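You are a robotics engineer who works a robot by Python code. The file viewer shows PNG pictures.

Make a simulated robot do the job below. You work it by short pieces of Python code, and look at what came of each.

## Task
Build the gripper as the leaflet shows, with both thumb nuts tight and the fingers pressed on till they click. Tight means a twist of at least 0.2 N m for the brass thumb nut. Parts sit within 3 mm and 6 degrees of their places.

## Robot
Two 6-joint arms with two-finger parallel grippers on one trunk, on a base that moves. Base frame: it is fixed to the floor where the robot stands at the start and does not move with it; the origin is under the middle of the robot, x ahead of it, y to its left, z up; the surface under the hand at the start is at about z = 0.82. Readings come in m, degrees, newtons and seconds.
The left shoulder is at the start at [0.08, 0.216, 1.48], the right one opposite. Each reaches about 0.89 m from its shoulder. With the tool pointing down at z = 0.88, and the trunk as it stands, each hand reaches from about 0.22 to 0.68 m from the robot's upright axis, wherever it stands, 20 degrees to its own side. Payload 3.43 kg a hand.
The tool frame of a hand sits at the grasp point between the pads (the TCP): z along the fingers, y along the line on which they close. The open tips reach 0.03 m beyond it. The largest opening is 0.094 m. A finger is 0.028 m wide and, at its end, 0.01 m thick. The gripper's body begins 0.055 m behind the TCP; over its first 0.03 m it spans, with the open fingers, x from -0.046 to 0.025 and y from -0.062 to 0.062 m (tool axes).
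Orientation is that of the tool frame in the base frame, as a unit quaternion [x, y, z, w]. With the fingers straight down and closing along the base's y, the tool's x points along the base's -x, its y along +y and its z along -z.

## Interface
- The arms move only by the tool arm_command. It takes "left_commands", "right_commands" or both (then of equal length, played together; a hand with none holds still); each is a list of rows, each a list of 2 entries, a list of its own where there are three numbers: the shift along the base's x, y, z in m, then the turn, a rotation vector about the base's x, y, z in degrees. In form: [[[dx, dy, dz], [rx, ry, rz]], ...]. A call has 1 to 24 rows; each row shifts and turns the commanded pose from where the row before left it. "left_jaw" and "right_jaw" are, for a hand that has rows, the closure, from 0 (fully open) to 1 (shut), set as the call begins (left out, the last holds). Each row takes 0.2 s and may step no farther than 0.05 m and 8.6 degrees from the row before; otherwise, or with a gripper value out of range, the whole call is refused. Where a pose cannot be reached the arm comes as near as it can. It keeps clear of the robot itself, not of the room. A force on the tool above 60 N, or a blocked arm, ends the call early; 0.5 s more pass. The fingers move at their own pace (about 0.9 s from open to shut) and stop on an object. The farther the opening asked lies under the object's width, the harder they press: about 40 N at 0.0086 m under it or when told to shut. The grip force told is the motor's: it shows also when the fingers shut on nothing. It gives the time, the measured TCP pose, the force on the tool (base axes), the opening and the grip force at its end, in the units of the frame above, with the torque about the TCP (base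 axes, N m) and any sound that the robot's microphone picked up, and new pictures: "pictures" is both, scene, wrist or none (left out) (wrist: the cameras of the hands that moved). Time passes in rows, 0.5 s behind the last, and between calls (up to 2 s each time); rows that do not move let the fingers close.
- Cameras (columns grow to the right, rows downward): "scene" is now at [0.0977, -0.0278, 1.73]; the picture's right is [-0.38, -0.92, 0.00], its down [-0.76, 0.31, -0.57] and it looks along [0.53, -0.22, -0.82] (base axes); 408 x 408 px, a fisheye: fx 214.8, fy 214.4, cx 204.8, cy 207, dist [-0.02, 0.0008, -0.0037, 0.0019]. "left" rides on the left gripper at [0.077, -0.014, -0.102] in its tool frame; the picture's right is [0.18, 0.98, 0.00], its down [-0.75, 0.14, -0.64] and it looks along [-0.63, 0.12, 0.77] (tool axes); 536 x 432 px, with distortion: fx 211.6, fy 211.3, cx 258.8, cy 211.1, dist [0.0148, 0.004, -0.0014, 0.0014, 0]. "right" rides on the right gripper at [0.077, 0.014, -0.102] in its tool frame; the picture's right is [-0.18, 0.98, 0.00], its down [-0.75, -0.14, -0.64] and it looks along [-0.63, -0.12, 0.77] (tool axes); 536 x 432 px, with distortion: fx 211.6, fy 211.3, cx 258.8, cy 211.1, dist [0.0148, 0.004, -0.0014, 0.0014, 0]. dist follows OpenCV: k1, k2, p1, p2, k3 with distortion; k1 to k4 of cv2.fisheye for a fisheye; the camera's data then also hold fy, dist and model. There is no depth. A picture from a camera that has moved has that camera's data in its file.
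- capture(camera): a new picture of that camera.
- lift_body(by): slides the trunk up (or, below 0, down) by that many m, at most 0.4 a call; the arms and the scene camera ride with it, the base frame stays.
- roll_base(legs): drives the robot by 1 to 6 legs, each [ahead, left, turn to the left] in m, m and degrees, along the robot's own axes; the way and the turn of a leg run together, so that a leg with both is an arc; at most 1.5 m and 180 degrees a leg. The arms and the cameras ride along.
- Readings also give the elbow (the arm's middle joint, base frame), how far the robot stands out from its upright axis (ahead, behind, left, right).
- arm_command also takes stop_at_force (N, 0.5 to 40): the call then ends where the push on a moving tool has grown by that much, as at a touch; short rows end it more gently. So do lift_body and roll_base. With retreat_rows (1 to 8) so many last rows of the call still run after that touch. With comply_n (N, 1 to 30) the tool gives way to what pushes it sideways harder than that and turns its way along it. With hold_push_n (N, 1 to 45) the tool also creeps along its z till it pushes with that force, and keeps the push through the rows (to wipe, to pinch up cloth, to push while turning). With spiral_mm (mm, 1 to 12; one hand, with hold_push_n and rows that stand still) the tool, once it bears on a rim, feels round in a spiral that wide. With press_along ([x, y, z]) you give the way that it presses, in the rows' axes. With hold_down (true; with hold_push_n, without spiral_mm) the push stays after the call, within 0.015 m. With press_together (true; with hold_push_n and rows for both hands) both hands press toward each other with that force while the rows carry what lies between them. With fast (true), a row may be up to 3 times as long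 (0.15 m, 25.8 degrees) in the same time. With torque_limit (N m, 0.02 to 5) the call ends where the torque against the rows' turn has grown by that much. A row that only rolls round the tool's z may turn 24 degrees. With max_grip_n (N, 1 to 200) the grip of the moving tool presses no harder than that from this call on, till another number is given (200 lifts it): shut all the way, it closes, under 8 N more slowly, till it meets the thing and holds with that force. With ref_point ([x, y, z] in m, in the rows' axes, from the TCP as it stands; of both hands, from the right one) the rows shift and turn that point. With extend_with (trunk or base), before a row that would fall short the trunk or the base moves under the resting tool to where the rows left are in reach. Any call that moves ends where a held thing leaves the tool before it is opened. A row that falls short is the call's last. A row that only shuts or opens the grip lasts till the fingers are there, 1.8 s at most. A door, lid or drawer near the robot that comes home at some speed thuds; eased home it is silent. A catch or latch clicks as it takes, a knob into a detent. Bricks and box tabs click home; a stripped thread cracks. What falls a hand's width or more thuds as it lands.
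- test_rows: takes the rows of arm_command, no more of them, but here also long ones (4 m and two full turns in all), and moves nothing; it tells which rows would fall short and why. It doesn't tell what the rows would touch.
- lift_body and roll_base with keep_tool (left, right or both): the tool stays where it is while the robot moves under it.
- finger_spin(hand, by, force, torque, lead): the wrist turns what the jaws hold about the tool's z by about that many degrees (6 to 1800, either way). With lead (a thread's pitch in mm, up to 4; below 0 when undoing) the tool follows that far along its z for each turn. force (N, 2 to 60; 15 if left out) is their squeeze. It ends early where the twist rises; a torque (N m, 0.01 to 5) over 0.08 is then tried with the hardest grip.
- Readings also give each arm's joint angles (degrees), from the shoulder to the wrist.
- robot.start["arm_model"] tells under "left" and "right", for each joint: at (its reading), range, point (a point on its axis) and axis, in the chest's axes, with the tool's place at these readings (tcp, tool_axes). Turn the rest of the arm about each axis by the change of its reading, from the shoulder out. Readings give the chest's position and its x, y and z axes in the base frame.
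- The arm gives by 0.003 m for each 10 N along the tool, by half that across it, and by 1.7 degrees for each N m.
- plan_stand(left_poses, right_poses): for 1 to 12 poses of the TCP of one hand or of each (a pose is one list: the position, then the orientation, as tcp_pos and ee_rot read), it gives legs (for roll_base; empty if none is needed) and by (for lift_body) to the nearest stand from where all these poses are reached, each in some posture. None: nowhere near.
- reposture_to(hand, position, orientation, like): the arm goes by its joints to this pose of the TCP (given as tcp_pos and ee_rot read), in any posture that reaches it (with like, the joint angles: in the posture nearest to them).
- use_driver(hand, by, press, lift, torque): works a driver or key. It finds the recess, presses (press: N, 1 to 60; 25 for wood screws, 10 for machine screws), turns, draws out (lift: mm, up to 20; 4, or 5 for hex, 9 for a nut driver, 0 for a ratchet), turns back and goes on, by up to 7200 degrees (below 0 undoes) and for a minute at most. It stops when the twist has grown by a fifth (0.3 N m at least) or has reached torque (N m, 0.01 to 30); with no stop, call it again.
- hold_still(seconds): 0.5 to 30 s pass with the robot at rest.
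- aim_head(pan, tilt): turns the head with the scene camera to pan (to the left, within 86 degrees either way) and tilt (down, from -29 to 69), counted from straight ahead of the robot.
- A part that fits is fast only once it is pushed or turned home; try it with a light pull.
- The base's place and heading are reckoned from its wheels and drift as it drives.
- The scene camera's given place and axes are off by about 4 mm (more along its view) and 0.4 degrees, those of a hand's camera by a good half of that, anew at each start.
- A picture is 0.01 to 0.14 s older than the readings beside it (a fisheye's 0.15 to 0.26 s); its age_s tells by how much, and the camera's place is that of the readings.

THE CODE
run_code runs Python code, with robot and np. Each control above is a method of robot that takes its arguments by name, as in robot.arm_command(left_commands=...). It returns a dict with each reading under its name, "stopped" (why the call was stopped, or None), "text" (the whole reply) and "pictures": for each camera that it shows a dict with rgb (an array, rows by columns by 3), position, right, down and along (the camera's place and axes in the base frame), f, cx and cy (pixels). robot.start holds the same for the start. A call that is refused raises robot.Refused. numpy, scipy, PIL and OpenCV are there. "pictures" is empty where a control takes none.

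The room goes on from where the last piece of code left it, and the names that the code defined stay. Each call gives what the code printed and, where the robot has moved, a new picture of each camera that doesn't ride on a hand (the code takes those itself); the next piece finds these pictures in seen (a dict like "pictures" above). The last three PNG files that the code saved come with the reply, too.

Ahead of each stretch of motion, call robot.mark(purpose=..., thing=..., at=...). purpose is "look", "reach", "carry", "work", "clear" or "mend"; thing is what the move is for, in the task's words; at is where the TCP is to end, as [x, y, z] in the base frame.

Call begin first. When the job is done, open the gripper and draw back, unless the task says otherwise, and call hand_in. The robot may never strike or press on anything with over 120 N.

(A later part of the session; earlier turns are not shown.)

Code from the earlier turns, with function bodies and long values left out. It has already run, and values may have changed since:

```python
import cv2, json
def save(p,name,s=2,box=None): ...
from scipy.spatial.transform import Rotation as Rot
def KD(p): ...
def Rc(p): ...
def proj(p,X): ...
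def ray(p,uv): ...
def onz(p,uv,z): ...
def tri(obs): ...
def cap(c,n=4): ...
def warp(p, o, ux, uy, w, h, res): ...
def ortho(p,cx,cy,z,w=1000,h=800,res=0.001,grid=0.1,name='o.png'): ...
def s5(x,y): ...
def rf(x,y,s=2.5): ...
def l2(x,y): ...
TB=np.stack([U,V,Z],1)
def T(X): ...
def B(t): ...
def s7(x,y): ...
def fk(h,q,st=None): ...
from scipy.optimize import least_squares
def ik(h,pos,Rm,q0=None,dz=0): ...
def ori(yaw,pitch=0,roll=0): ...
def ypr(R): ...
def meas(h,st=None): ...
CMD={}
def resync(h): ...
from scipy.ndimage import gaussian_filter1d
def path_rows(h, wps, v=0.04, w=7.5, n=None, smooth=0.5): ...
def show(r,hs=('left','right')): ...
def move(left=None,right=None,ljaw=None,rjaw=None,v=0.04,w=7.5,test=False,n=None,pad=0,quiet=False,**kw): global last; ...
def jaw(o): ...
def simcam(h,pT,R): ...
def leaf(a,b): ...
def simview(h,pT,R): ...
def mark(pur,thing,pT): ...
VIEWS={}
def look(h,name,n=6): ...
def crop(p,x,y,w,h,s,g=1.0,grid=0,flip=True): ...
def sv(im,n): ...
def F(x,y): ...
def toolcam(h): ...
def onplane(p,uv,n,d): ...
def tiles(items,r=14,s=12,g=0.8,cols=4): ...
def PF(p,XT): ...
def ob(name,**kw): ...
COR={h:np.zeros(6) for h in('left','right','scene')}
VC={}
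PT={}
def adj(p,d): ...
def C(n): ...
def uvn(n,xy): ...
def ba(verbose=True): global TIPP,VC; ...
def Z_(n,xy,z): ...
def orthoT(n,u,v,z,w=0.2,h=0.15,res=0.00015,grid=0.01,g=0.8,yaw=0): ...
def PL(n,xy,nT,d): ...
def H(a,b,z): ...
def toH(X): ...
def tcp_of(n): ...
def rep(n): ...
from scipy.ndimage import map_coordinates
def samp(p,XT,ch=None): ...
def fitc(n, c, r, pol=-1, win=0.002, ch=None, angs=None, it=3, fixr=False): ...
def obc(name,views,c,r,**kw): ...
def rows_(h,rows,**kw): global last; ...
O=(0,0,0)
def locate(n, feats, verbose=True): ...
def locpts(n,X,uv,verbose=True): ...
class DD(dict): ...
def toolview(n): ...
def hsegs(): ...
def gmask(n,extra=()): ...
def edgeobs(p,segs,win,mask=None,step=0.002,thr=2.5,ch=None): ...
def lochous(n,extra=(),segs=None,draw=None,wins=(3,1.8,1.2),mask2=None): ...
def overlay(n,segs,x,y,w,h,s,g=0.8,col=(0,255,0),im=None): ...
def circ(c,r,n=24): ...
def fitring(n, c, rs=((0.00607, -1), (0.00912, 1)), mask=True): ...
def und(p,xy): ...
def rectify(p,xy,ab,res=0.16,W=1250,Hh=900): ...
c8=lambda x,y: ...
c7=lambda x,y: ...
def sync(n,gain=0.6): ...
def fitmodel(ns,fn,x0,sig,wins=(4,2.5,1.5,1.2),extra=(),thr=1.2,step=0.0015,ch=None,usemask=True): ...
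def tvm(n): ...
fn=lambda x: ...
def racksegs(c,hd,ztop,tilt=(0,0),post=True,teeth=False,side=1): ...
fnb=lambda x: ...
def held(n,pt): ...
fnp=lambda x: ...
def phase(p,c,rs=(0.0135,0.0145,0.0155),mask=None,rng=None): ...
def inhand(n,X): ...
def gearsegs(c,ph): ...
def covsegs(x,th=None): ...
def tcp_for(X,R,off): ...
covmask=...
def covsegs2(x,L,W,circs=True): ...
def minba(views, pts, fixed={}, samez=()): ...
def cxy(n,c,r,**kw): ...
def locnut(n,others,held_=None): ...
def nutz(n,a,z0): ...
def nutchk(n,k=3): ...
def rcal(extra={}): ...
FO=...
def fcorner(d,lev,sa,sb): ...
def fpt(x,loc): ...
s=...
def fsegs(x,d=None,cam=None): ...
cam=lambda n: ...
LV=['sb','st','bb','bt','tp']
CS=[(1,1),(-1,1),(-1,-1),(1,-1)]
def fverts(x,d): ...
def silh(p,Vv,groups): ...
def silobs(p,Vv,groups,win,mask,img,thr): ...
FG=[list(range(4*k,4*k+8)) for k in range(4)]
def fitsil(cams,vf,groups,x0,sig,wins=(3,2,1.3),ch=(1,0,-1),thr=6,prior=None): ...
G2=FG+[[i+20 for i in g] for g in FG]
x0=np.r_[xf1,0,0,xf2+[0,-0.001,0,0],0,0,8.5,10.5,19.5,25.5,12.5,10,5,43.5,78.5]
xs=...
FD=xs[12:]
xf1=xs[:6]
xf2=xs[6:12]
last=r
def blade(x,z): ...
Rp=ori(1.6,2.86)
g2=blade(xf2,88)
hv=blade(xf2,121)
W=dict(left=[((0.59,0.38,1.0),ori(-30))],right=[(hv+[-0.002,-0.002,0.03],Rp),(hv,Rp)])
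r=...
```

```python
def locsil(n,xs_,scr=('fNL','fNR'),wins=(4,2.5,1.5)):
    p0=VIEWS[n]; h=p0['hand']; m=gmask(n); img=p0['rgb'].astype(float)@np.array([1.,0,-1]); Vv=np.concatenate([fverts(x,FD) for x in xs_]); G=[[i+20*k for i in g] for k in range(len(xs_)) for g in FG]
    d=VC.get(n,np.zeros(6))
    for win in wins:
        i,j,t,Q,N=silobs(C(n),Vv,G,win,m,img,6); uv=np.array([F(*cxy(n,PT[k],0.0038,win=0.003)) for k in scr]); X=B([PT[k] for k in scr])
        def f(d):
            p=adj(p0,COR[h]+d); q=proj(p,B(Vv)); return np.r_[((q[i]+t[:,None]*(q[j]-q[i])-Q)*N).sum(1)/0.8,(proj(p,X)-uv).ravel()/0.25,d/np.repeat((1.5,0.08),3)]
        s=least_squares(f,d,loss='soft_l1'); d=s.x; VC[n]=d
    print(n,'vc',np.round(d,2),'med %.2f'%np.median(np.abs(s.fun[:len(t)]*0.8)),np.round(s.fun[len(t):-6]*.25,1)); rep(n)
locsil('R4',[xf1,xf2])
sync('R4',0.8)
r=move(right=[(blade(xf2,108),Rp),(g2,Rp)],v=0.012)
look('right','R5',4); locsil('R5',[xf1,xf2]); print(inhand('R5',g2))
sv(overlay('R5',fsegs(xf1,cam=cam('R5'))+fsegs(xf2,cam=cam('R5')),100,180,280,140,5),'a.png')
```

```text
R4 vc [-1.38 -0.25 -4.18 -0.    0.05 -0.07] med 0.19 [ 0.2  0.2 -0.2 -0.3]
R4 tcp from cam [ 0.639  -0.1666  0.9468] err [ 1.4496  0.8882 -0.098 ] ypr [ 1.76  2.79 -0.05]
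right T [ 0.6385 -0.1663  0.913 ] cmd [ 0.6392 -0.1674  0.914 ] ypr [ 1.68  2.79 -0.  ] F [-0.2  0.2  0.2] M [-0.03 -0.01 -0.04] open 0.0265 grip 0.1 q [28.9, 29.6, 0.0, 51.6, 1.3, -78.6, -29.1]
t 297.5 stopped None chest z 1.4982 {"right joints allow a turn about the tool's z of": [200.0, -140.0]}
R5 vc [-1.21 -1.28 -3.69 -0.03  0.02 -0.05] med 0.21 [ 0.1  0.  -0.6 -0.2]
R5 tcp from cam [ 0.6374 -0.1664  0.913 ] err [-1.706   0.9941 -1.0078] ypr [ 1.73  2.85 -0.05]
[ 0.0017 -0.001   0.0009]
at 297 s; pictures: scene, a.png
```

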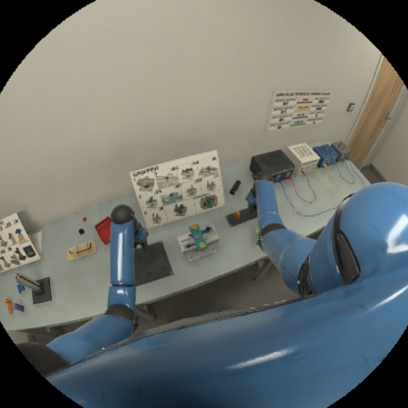

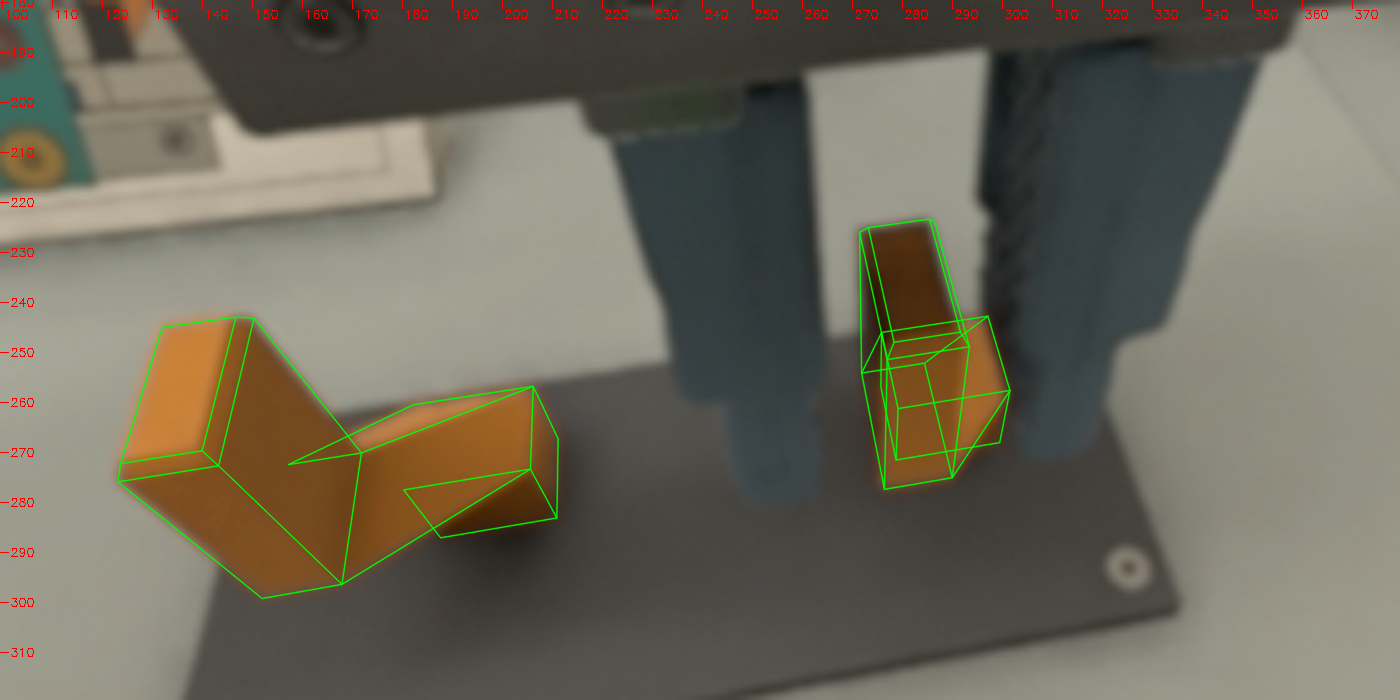

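```python
r=rows_('right',[((0.0003,-0.0006,0),O),(O,O),(O,O)],right_jaw=1)
look('right','R6',6); locsil('R6',[xf1])
def pose_in_hand(n,x):
    t,R=tcp_of(n); M=TB.T@ori(0)@R.T@TB
    return np.r_[M@(x[:3]-t),Rot.from_matrix(M@Rot.from_euler('ZYX',x[3:6],degrees=True).as_matrix()).as_euler('ZYX',degrees=True)]
def pose_world(n,x):
    t,R=tcp_of(n); M=TB.T@R@ori(0).T@TB
    return np.r_[t+M@x[:3],Rot.from_matrix(M@Rot.from_euler('ZYX',x[3:6],degrees=True).as_matrix()).as_euler('ZYX',degrees=True)]
fh=pose_in_hand('R6',xf2); print(fh,blade(fh,70))
tv=toolview('R6')
sv(np.hstack([overlay(tv,fsegs(fh,cam=T(tv['position'])),245,210,70,80,10,g=0.6),crop(R6,245,210,70,80,10,0.6)]),'a.png')
```

```text
right T [ 0.6396 -0.1664  0.914 ] cmd [ 0.6395 -0.168   0.914 ] ypr [ 1.69  2.87 -0.22] F [ 0.  -0.6  0.4] M [-0.02 -0.01  0.  ] open 0.0086 grip 40.2 q [28.9, 29.9, 0.0, 51.3, 1.3, -78.6, -29.1]
t 298.6 stopped None chest z 1.4982 {'left_mean force': [0.14, -0.48, 0.36], 'right_mean force': [0.32, -0.11, -0.05], "right joints allow a turn about the tool's z of": [200.0, -140.0]}
R6 vc [-0.82  0.37 -4.34 -0.19  0.04  0.18] med 0.20 [ 0.1  0.2 -0.1 -0.1]
R6 tcp from cam [ 0.6382 -0.1673  0.9143] err [-1.2248  0.6467  0.3202] ypr [ 1.69  2.93 -0.02]
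[ 0.0251 -0.0127 -0.0884 -0.0063  0.0726  0.1582] [ 0.0009 -0.     -0.0184]
at 299 s; pictures: scene, a.png
```

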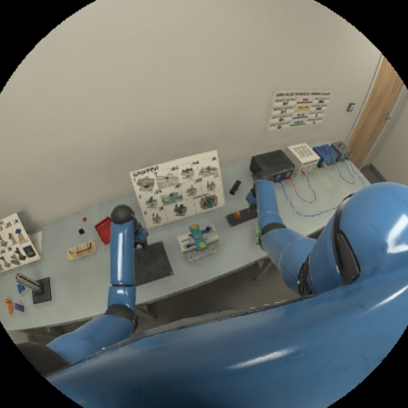

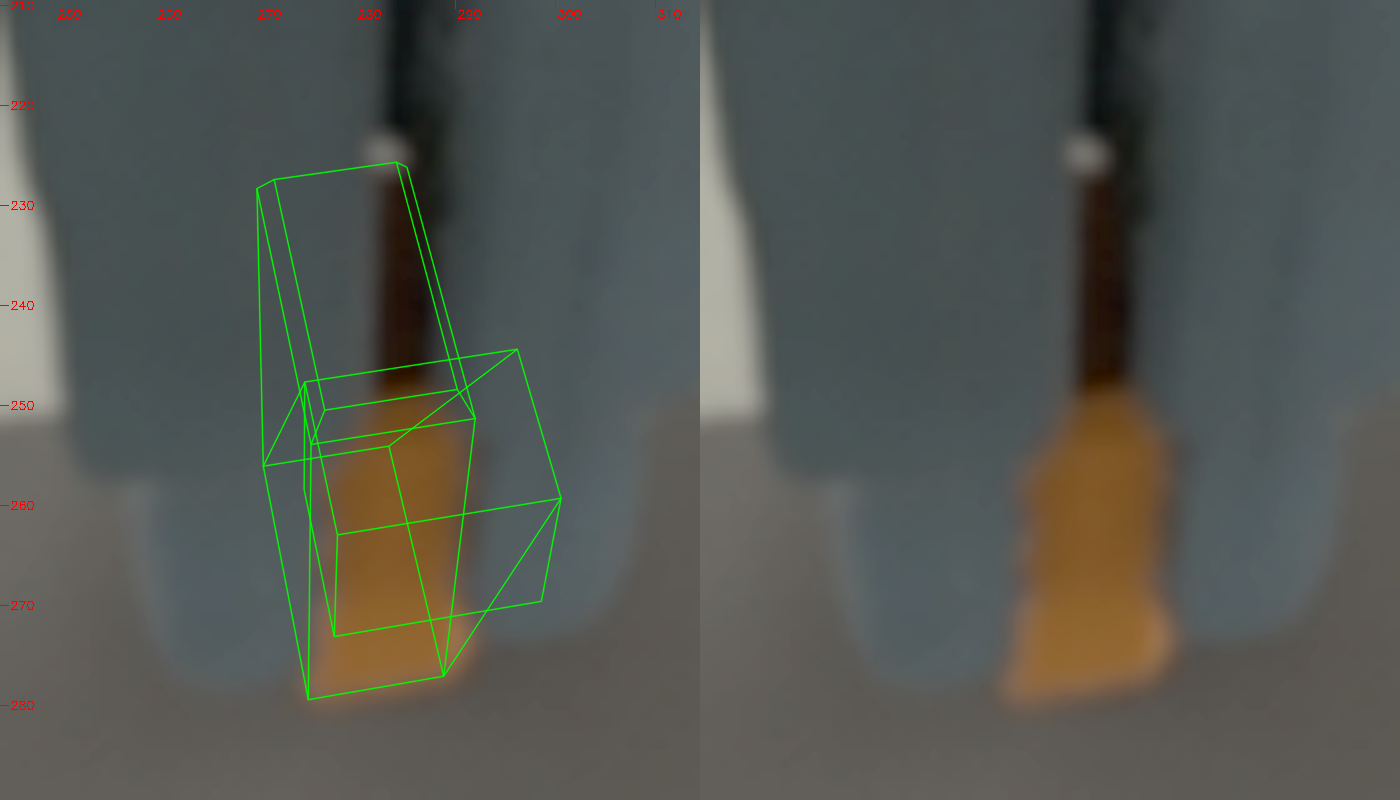

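```python
def postverts(x):
    a,b,zt,ha,hb=x
    return np.array([H(a*1e-3+sa*(ha-k)*1e-3,b*1e-3+sb*(hb-k)*1e-3,z*1e-3) for z,k in((909,0),(zt-1.5,0),(zt,1.0)) for sa,sb in CS]+
                    [H((a+sa*5.65)*1e-3,(b-np.sign(b)*34.5+sb*44.7)*1e-3,z) for z in(0.905,0.909) for sa,sb in CS])
PG=[list(range(12))]
def rmask(n,a,b):
    m=gmask(n,[(-.015,.015,-.014,.014,.019,.034)]); s=np.sign(a)
    q=proj(C(n),[B(H((a+t*s)*1e-3,(b+bb*s)*1e-3,z)) for t in(-11.5,5.7) for bb in(-10.5,79) for z in(.903,.909)]); m2=m*0; cv2.fillConvexPoly(m2,cv2.convexHull(q.astype(np.int32)),1); return m|cv2.dilate(m2,np.ones((3,3),np.uint8))
POST={}
for nm,a,b in(('far',24.1,-54.3),('near',-24.5,54.2)):
    POST[nm]=fitsil([(C(n),rmask(n,a,b)) for n in('L64','L67','L68','L69b','L70','L71')],postverts,PG,[a,b,928,5,7],[2,2,2,.3,.3],wins=(2,1.3),ch=(-1,-.5,0))
fp=POST['far']; Rg=ori(1.5); g=tcp_for(H(fp[0]*1e-3,fp[1]*1e-3,0.934),Rg,fh[:3]); print(g)
sync('R6',0.7); p0=T(CMD['right'][0]); up=T(-CMD['right'][1][:,2])
mark('carry','the first finger',g-[0,0,0.025])
r=move(right=[(p0+up*0.024,None)],v=0.005,stop_at_force=12)
if not r['stopped']:
    wp=[(p0+[-0.005,0.01,0.09],ori(1.5,1.5)),(p0+[-0.02,0.08,0.12],ori(1.5,0.5)),(g+[0.003,-0.015,0.013],Rg),(g,Rg)]
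    r=move(right=wp,test=True,v=0.035)
    if 'every row' in r['text']:
        r=move(right=wp,v=0.035)
        FB=[(-.035,.012,-.025,.006,0.0,.09)]
        look('right','R7',6); VC['R7']=np.array([-1,-0.3,-3.5,0,0,0.]); lochous('R7',FB,mask2=covmask('R7'),wins=(4,2.5,1.8,1.5))
        xw=pose_world('R7',fh); print(toH(xw[:3])*1e3,xw[3:])
        look('left','L72',6); VC['L72']=VC['L71']; lochous('L72',mask2=covmask('L72'))
        sv(overlay('R7',hsegs()+fsegs(xw,cam=cam('R7')),100,230,260,170,5),'a.png')
        sv(overlay('L72',fsegs(xw,cam=cam('L72')),456,120,80,100,10),'b.png')
```

```text
sil [ 24.5917 -54.6443 929.1773   5.1184   6.9218] n 94 med 0.13 
  sd [0.0889 0.0905 0.2365 0.0929 0.086 ]
sil [-24.4405  54.7569 929.552    5.0062   6.9341] n 79 med 0.09 
  sd [0.143  0.12   0.2666 0.149  0.109 ]
[0.58   0.097  1.0224]
right T [ 0.6391 -0.167   0.9377] cmd [ 0.6374 -0.1675  0.9382] ypr [ 1.72  2.72 -0.15] F [-0.2  0.6  0.9] M [ 0.    0.   -0.04] open 0.0086 grip 40.1 q [29.0, 28.5, 0.0, 58.1, 1.3, -84.0, -29.1]
t 300.3 stopped None chest z 1.4983 {"right joints allow a turn about the tool's z of": [200.0, -140.0]}
11 rows; every row is in reach
right T [0.5788 0.0982 1.0228] cmd [0.58   0.097  1.0224] ypr [ 1.21  0.04 -0.11] F [ 0.2  0.7 -0.7] M [-0.   -0.01  0.01] open 0.0086 grip 40.3 q [-2.1, 10.5, 0.0, 100.3, -0.2, -110.8, 2.6]
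t 303.0 stopped None chest z 1.4983 {"right joints allow a turn about the tool's z of": [170.0, -170.0]}
R7 edges 229 med res 0.10 vc [-0.86 -0.42 -2.32  0.03 -0.03  0.04]
R7 tcp from cam [0.5787 0.0985 1.0233] err [-1.3288  1.5306  0.9138] ypr [ 1.21 -0.01 -0.06]
[[ 23.2233 -53.3019 934.924 ]] [1.2008 0.0857 0.0969]
L72 edges 218 med res 0.10 vc [-0.01  0.58  0.58 -0.01  0.02 -0.01]
L72 tcp from cam [0.5883 0.381  0.9993] err [-1.7125  1.0429 -0.6639] ypr [-29.8    0.34  -0.19]
at 303 s; pictures: scene, a.png, b.png
```

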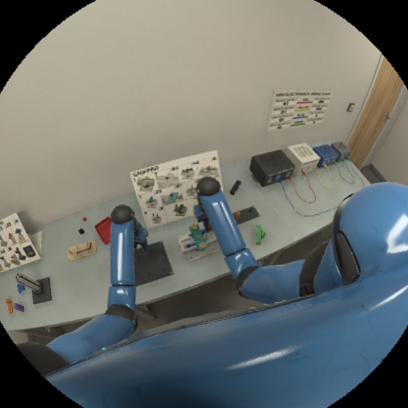

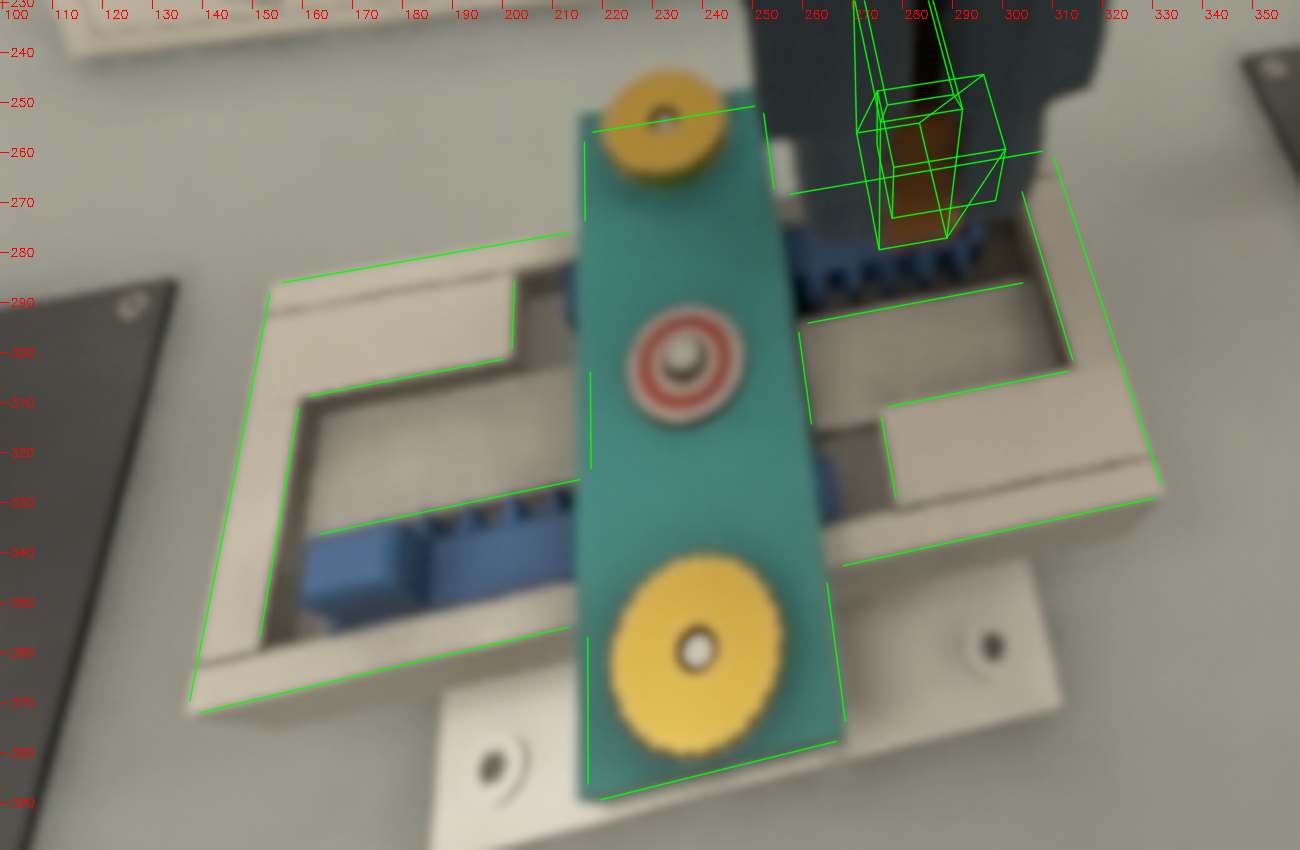

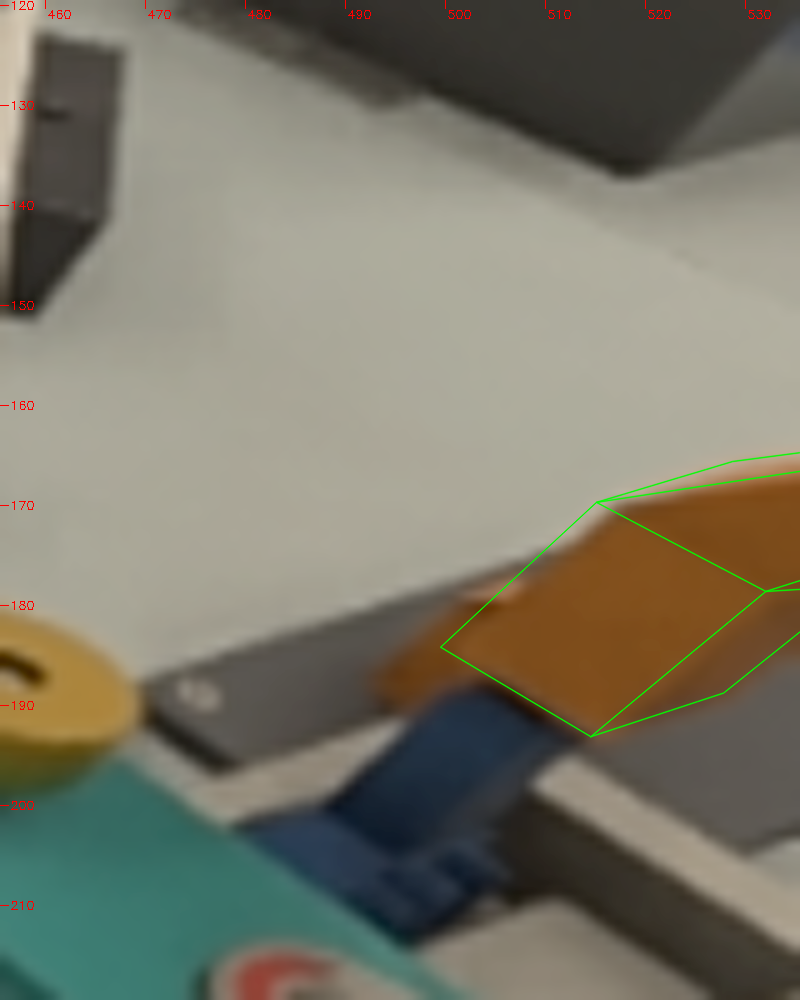

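```python
def fchk(nr,nl,x,y):
    prev=[k for k in VIEWS if k[0]=='R'][-1]
    look('right',nr,4); VC[nr]=VC[prev].copy(); lochous(nr,FB,mask2=covmask(nr),wins=(3,2,1.5))
    xw=pose_world(nr,fh); print('right says',toH(xw[:3])*1e3,xw[3:])
    look('left',nl,4); VIEWS[nl].update({k:VIEWS['L72'][k] for k in('position','right','down','along')}); VC[nl]=VC['L72']
    m=gmask(nl)
    if OTHER is not None:
        Vv=fverts(OTHER,FD); m2=m*0
        for g_ in FG: cv2.fillConvexPoly(m2,cv2.convexHull(proj(C(nl),B(Vv[g_])).astype(np.int32)),1)
        m=m|cv2.dilate(m2,np.ones((5,5),np.uint8))
    lochous(nl,mask2=covmask(nl)|m,wins=(1.8,1.2))
    xl=fitsil([(C(nl),m)],lambda x:fverts(x,FD),FG,xw,[.002,.0004,.002,.1,.1,.1],wins=(2.5,1.5)); print('left says',toH(xl[:3])*1e3)
    sv(np.hstack([overlay(nl,fsegs(xl,cam=cam(nl)),x,y,80,80,9),crop(VIEWS[nl],x,y,80,80,9)]),'b.png')
    return xw,xl
OTHER=xf1
xl=fitsil(['L72'],lambda x:fverts(x,FD),FG,xw,[.002,.0004,.002,.1,.1,.1],wins=(2.5,1.5)); print('left says',toH(xl[:3])*1e3)
r=rows_('right',[((0.0007,-0.0005,-0.001),(0,0,0.15)),((0.0006,-0.0004,-0.0012),(0,0,0.1))])
xw,xl=fchk('R8','L73',456,145)
```

```text
sil [0.6033 0.0862 0.9345 1.2025 0.0824 0.096 ] n 68 med 0.28 
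  sd [0.0002 0.0004 0.0003 0.0998 0.0998 0.0999]
left says [[ 22.5603 -53.2945 934.5203]]
right T [0.5829 0.0978 1.0206] cmd [0.5813 0.0961 1.0202] ypr [ 1.72 -0.03 -0.25] F [0.3 0.1 0.5] M [-0.01 -0.01  0.01] open 0.0086 grip 39.8 q [-2.0, 11.0, 0.0, 99.3, -0.2, -110.3, 2.0]
t 303.7 stopped None chest z 1.4982 {"right joints allow a turn about the tool's z of": [170.0, -170.0]}
R8 edges 231 med res 0.20 vc [-0.06  1.43 -2.6  -0.01 -0.02  0.08]
R8 tcp from cam [0.5818 0.0978 1.0208] err [0.4287 1.72   0.5641] ypr [ 1.62 -0.13 -0.05]
right says [[ 26.1739 -53.9029 932.3228]] [1.6108 0.1981 0.1065]
L73 edges 207 med res 0.10 vc [ 0.01  0.54  0.55 -0.01  0.01 -0.02]
L73 tcp from cam [0.5882 0.3811 0.9993] err [-1.75    1.0792 -0.6628] ypr [-29.8    0.34  -0.19]
sil [0.6059 0.0856 0.9328 1.6123 0.1914 0.1081] n 43 med 0.14 
  sd [0.0004 0.0004 0.0006 0.0998 0.0999 0.0999]
left says [[ 25.0707 -53.9288 932.7986]]
at 304 s; pictures: scene, b.png
```

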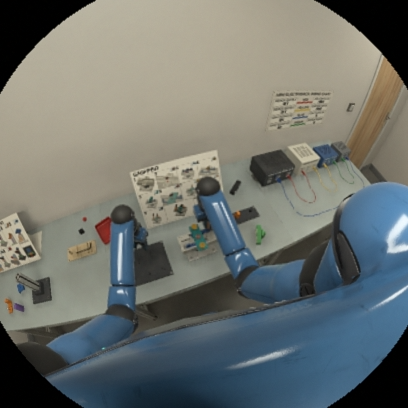

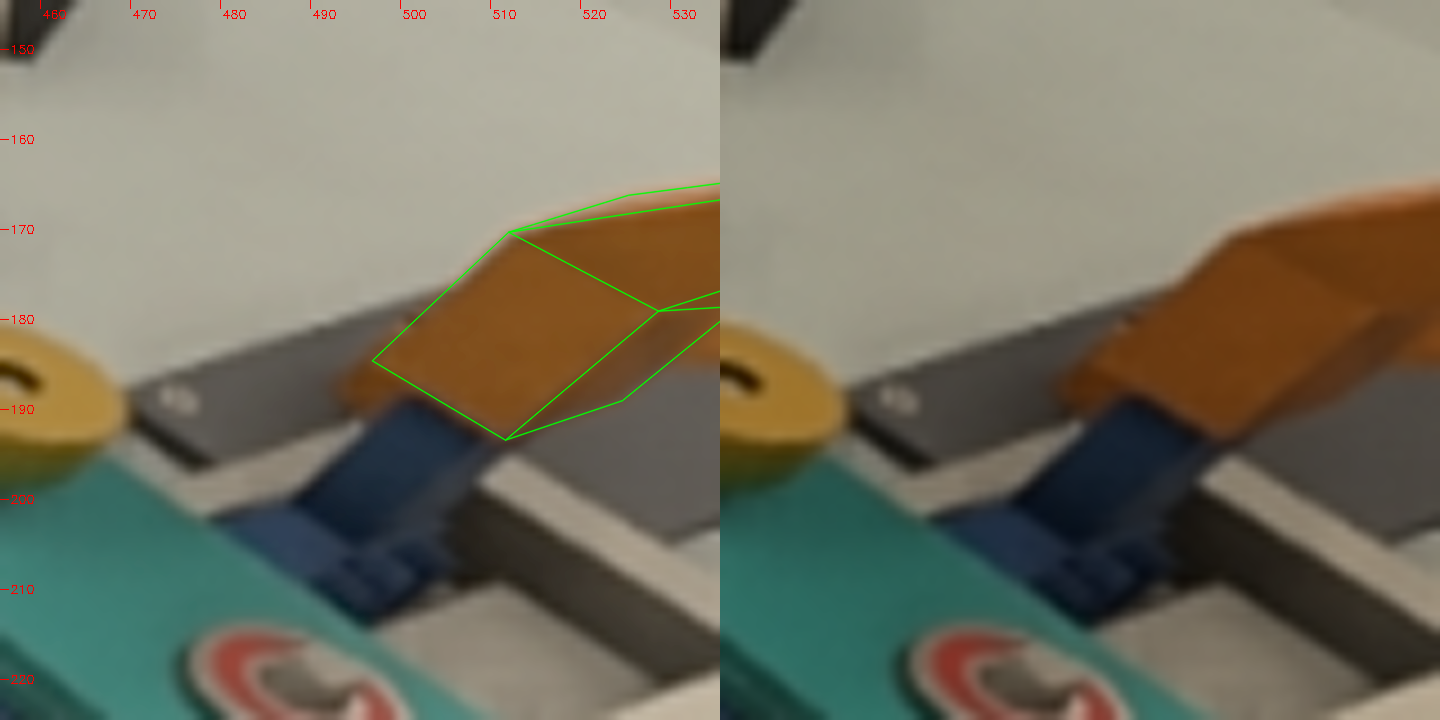

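```python
r=rows_('right',[((-0.0002,-0.0003,-0.0007),O),((-0.0002,-0.0002,-0.0008),O)]+[((0,0,-0.001),O)]*5+[((0,0,-0.0018),O)]*6+[((0,0,-0.001),O)]*9,stop_at_force=4)
xw,xl=fchk('R9','L74',456,145)
```

```text
right T [0.5812 0.0966 0.9978] cmd [0.5815 0.0956 0.9977] ypr [ 1.57 -0.36 -0.  ] F [-1.   0.3 -0.5] M [ 0.04  0.15 -0.03] open 0.0086 grip 40.0 q [-1.7, 10.3, 0.0, 96.1, -0.1, -106.7, 1.8]
t 308.2 stopped stopped in row 20 (right hand): the force on the tool changed by as much as was asked; the commanded pose now lies on the row's line, as far along as the tool got chest z 1.4982 {"right joints allow a turn about the tool's z of": [170.0, -170.0], 'heard': 'snap', 'stopped in row 20 (right hand)': "the force on the tool changed by as much as was asked; the commanded pose now lies on the row's line, as far along as the tool got"}
R9 edges 211 med res 0.19 vc [ 0.35  0.75 -2.18  0.   -0.    0.06]
R9 tcp from cam [0.5809 0.0962 0.9986] err [-0.5883  0.5582  0.8726] ypr [ 1.65 -0.3  -0.06]
right says [[ 25.056  -55.4971 910.0514]] [1.6408 0.3727 0.1023]
L74 edges 203 med res 0.10 vc [ 0.05  0.53  0.49 -0.01  0.02 -0.02]
L74 tcp from cam [0.5882 0.3811 0.9994] err [-1.7771  1.1368 -0.6266] ypr [-29.8    0.34  -0.19]
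sil [0.6052 0.0841 0.9104 1.6422 0.3799 0.1054] n 52 med 0.12 
  sd [0.0002 0.0004 0.0003 0.0997 0.099  0.0998]
left says [[ 24.4023 -55.4951 910.3764]]
at 308 s; pictures: scene, b.png
```

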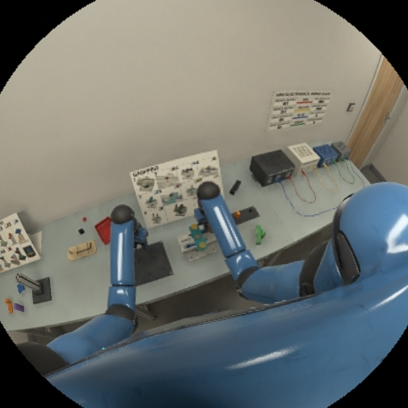

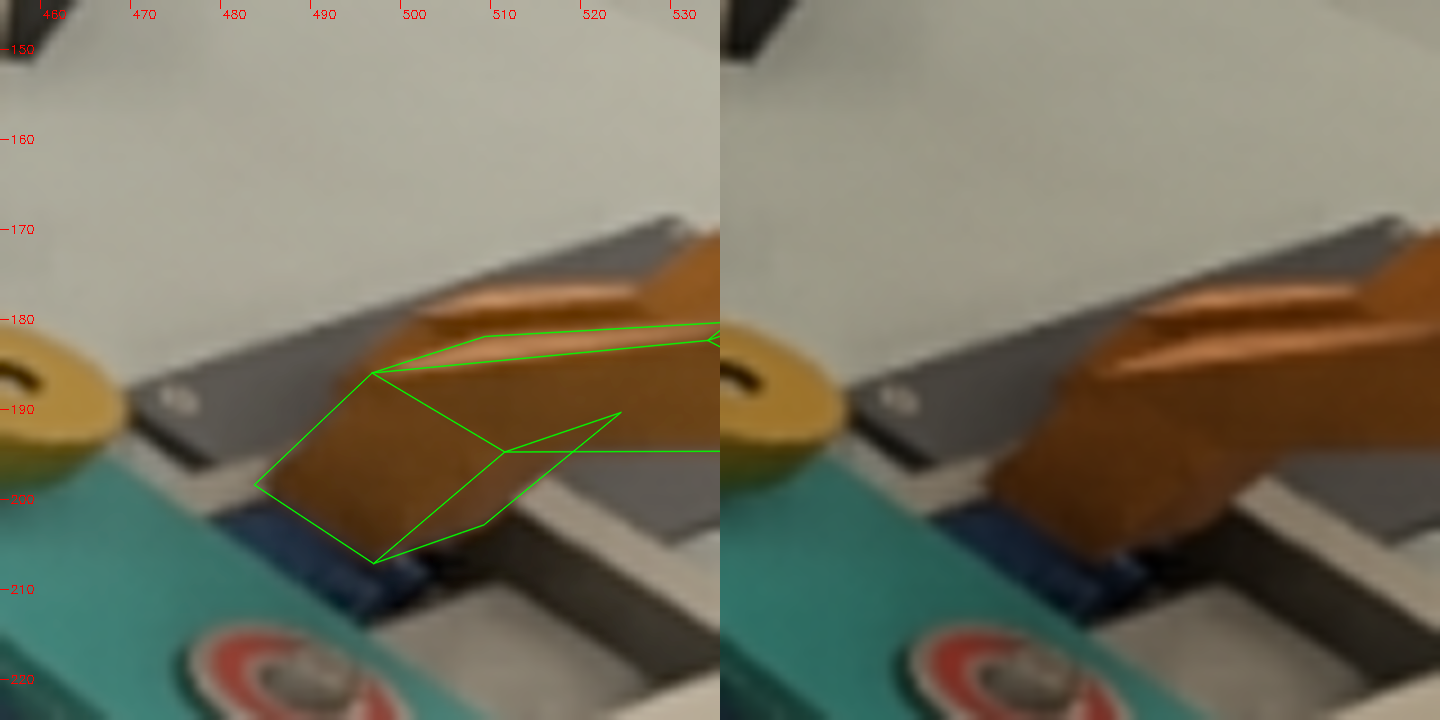

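```python
mark('work','the first finger',T(CMD['right'][0]))
r=rows_('right',[((0,0,-0.0006),O)]*7,stop_at_force=8)
z0=last['right_tcp_pos'][2]
r=rows_('right',[((0,0,0.0005),O)]*4+[(O,O)]*3)
xw,xl=fchk('R10','L75',456,145)
```

```text
right T [0.5818 0.0965 0.9978] cmd [0.582  0.0954 0.9976] ypr [ 1.57 -0.58 -0.08] F [-1.6  0.4  0.5] M [0.04 0.17 0.  ] open 0.0086 grip 39.7 q [-1.6, 10.6, 0.0, 95.6, 0.0, -106.9, 1.7]
t 310.1 stopped stopped in row 7 (right hand): the force on the tool changed by as much as was asked; the commanded pose now lies on the row's line, as far along as the tool got chest z 1.4982 {"right joints allow a turn about the tool's z of": [170.0, -170.0], 'stopped in row 7 (right hand)': "the force on the tool changed by as much as was asked; the commanded pose now lies on the row's line, as far along as the tool got"}
right T [0.5823 0.0971 0.9993] cmd [0.582  0.0954 0.9996] ypr [ 1.57 -0.21 -0.44] F [-2.6 -0.3 -1.4] M [-0.06  0.3  -0.03] open 0.0086 grip 40.2 q [-2.0, 10.3, 0.0, 96.1, -0.5, -106.7, 2.0]
t 311.5 stopped None chest z 1.4982 {'left_mean force': [-0.12, -0.24, -0.1], 'right_mean force': [-2.52, 1.4, -0.55], "right joints allow a turn about the tool's z of": [170.0, -170.0]}
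R10 edges 212 med res 0.19 vc [ 0.44  0.67 -2.87  0.01  0.01  0.07]
R10 tcp from cam [0.581  0.0971 0.999 ] err [-0.9519  1.7461 -0.527 ] ypr [ 1.6  -0.32 -0.37]
right says [[ 25.1324 -55.0249 910.5389]] [ 1.5902  0.397  -0.2146]
L75 edges 205 med res 0.11 vc [-0.25  0.47  0.24 -0.01  0.01 -0.02]
L75 tcp from cam [0.5879 0.3809 0.9995] err [-2.085   0.8955 -0.4734] ypr [-29.8    0.34  -0.2 ]
sil [ 0.6052  0.0845  0.9109  1.591   0.4022 -0.2119] n 52 med 0.11 
  sd [0.0002 0.0004 0.0003 0.0997 0.099  0.0998]
left says [[ 24.3688 -55.0245 910.8949]]
at 312 s; pictures: scene, b.png
```

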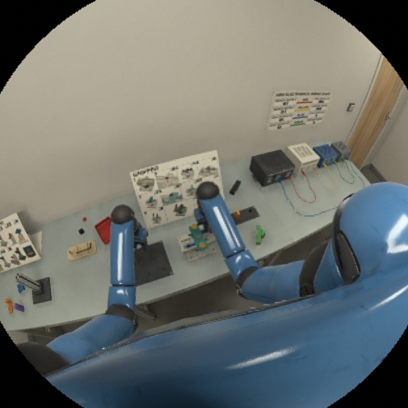

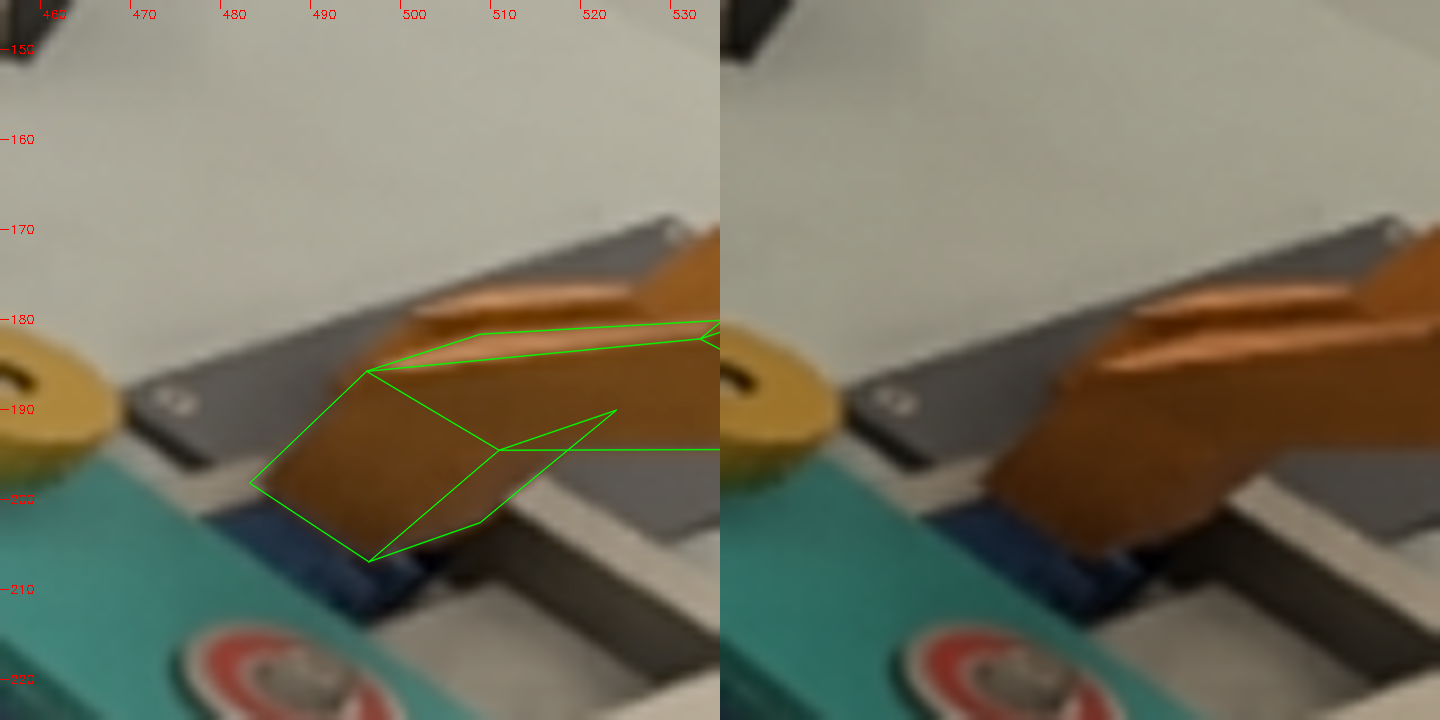

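```python
r=rows_('right',[((-0.0001,0,0.0004),O)]*3+[(O,O)]*3)
xw,xl=fchk('R11','L76',456,145)
```

```text
right T [0.5816 0.0958 0.9985] cmd [0.5817 0.0954 1.0008] ypr [ 1.57 -0.32 -0.11] F [-2.6  0.4 -7. ] M [-0.05  0.37  0.04] open 0.0086 grip 40.2 q [-1.8, 10.4, 0.0, 96.2, -0.2, -106.9, 1.8]
t 312.8 stopped None chest z 1.4982 {'left_mean force': [-0.27, -0.17, -0.14], 'right_mean force': [-0.97, 2.54, -6.72], "right joints allow a turn about the tool's z of": [170.0, -170.0]}
R11 edges 210 med res 0.11 vc [ 0.9   1.47 -2.22 -0.01  0.02  0.06]
R11 tcp from cam [0.5812 0.0966 0.9994] err [-0.4881  1.2094 -1.3536] ypr [ 1.61 -0.47 -0.16]
right says [[ 25.0625 -55.2308 910.8071]] [1.6062 0.5388 0.0014]
L76 edges 203 med res 0.10 vc [ 0.07  0.69  0.57 -0.01  0.02 -0.02]
L76 tcp from cam [0.5884 0.3811 0.9994] err [-1.6007  1.1058 -0.5753] ypr [-29.79   0.35  -0.19]
sil [0.6053 0.0843 0.9109 1.6083 0.5399 0.0023] n 52 med 0.12 
  sd [0.0002 0.0004 0.0003 0.0997 0.099  0.0998]
left says [[ 24.4516 -55.2378 910.9423]]
at 313 s; pictures: scene, b.png
```

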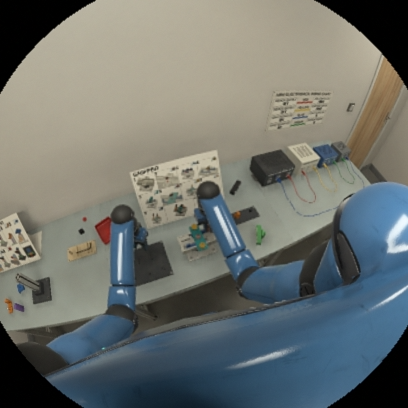

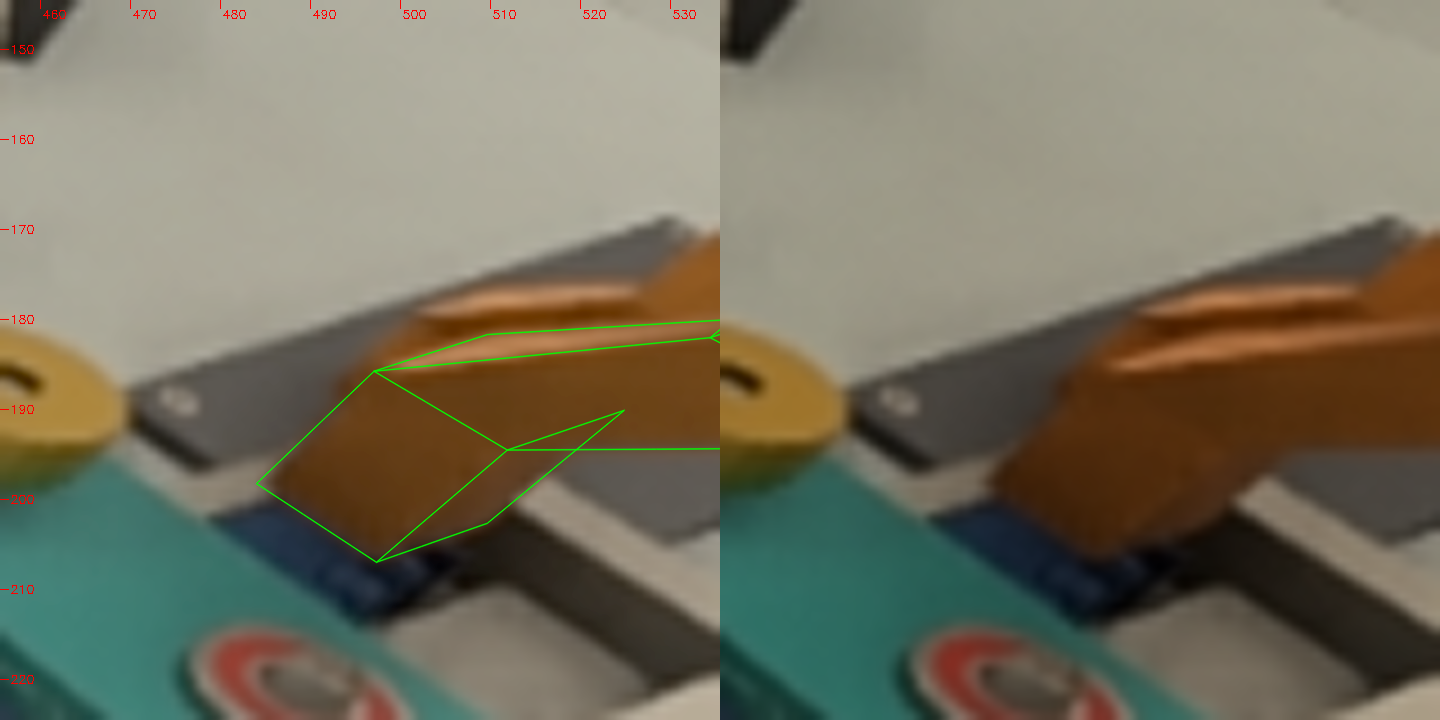

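```python
r=rows_('right',[((-0.0002,0.0002,-0.0013),O),((0,0,-0.0013),O)])
p0=T(CMD['right'][0])
mark('clear','the first finger',p0+[0,0,0.04])
r=rows_('right',[(O,O),(O,O),((0,0,0.006),O),((0,0,0.02),O),((0,0,0.014),O)],right_jaw=jaw(0.026))
look('right','R12',4); VC['R12']=VC['R11'].copy(); lochous('R12',FB,mask2=covmask('R12'),wins=(3,2,1.5))
look('left','L77',4); VIEWS['L77'].update({k:VIEWS['L72'][k] for k in('position','right','down','along')}); VC['L77']=VC['L72']
xA=fitsil(['R12'],lambda x:fverts(x,FD),FG,np.r_[H(0.0246,-0.055,0.910),1.5,0,0],[.001,.001,.0005,1,2,2],wins=(2.5,1.5)); print(toH(xA[:3]),toH(blade(xA,83)))
sv(overlay('R12',fsegs(xA,cam=cam('R12')),150,230,200,160,6),'b.png')
sync('R12',0.6)
g1=blade(xf1,88); hv=blade(xf1,121)
wp=[((0.60,0.02,1.035),ori(1.5,1)),(hv+[-0.003,0.006,0.03],Rp),(hv,Rp)]
r=move(right=wp,test=True,v=0.035)
if 'every row' in r['text']:
    mark('reach','the second finger',g1)
    r=move(right=wp,v=0.035)
    look('right','R13',6); VC['R13']=np.array([-1,-0.3,-3.5,0,0,0.]); locsil('R13',[xf1],scr=('fNL','fNR','fFR'))
    sv(overlay('R13',fsegs(xf1,cam=cam('R13'))+hsegs()+sum([circ(PT[k],.0036) for k in('fNL','fNR','fFR','fFL')],[]),0,180,440,200,3.3),'a.png')
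```

```text
right T [0.581  0.0957 0.9983] cmd [0.5815 0.0956 0.9982] ypr [ 1.57  0.04 -0.11] F [-1.6 -0.  -2.9] M [-0.03  0.26  0.03] open 0.0086 grip 40.1 q [-1.8, 10.1, 0.0, 96.4, -0.2, -106.5, 1.8]
t 313.4 stopped None chest z 1.4983 {"right joints allow a turn about the tool's z of": [170.0, -170.0]}
right T [0.5829 0.0955 1.0372] cmd [0.5815 0.0956 1.0382] ypr [ 1.57  0.04 -0.11] F [ 0.2 -0.5  0. ] M [0.   0.   0.01] open 0.0256 grip 0.0 q [-1.6, 11.7, 0.0, 101.4, -0.1, -113.1, 1.6]
t 315.3 stopped None chest z 1.4982 {"right joints allow a turn about the tool's z of": [170.0, -170.0]}
R12 edges 232 med res 0.19 vc [ 0.79  1.62 -1.95 -0.01  0.02  0.04]
R12 tcp from cam [0.5822 0.095  1.0372] err [ 0.7249 -0.5449 -0.9137] ypr [ 1.61 -0.03  0.01]
sil [ 0.6053  0.0841  0.9097  1.3216  0.4352 -0.0501] n 148 med 0.29 
  sd [0.0004 0.0002 0.0005 0.4945 0.2809 0.2797]
[[ 0.0245 -0.0555  0.9097]] [[ 0.0009 -0.0425  0.9929]]
8 rows; every row is in reach
right T [ 0.6349 -0.0819  0.9483] cmd [ 0.6351 -0.0825  0.9469] ypr [ 1.83  3.23 -0.22] F [-0.5 -0.   0.2] M [0.02 0.01 0.01] open 0.0256 grip 0.0 q [20.2, 20.3, 0.0, 73.0, 0.9, -90.1, -20.3]
t 317.4 stopped None chest z 1.4983 {"right joints allow a turn about the tool's z of": [190.0, -150.0]}
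R13 vc [-0.7   1.47 -4.65 -0.   -0.02 -0.01] med 0.20 [ 0.   0.1 -0.1 -0.  -0.2  0.2]
R13 tcp from cam [ 0.6318 -0.0816  0.9503] err [-3.3081  0.9148  3.3319] ypr [ 1.78  3.28 -0.07]
at 317 s; pictures: scene, b.png, a.png
```

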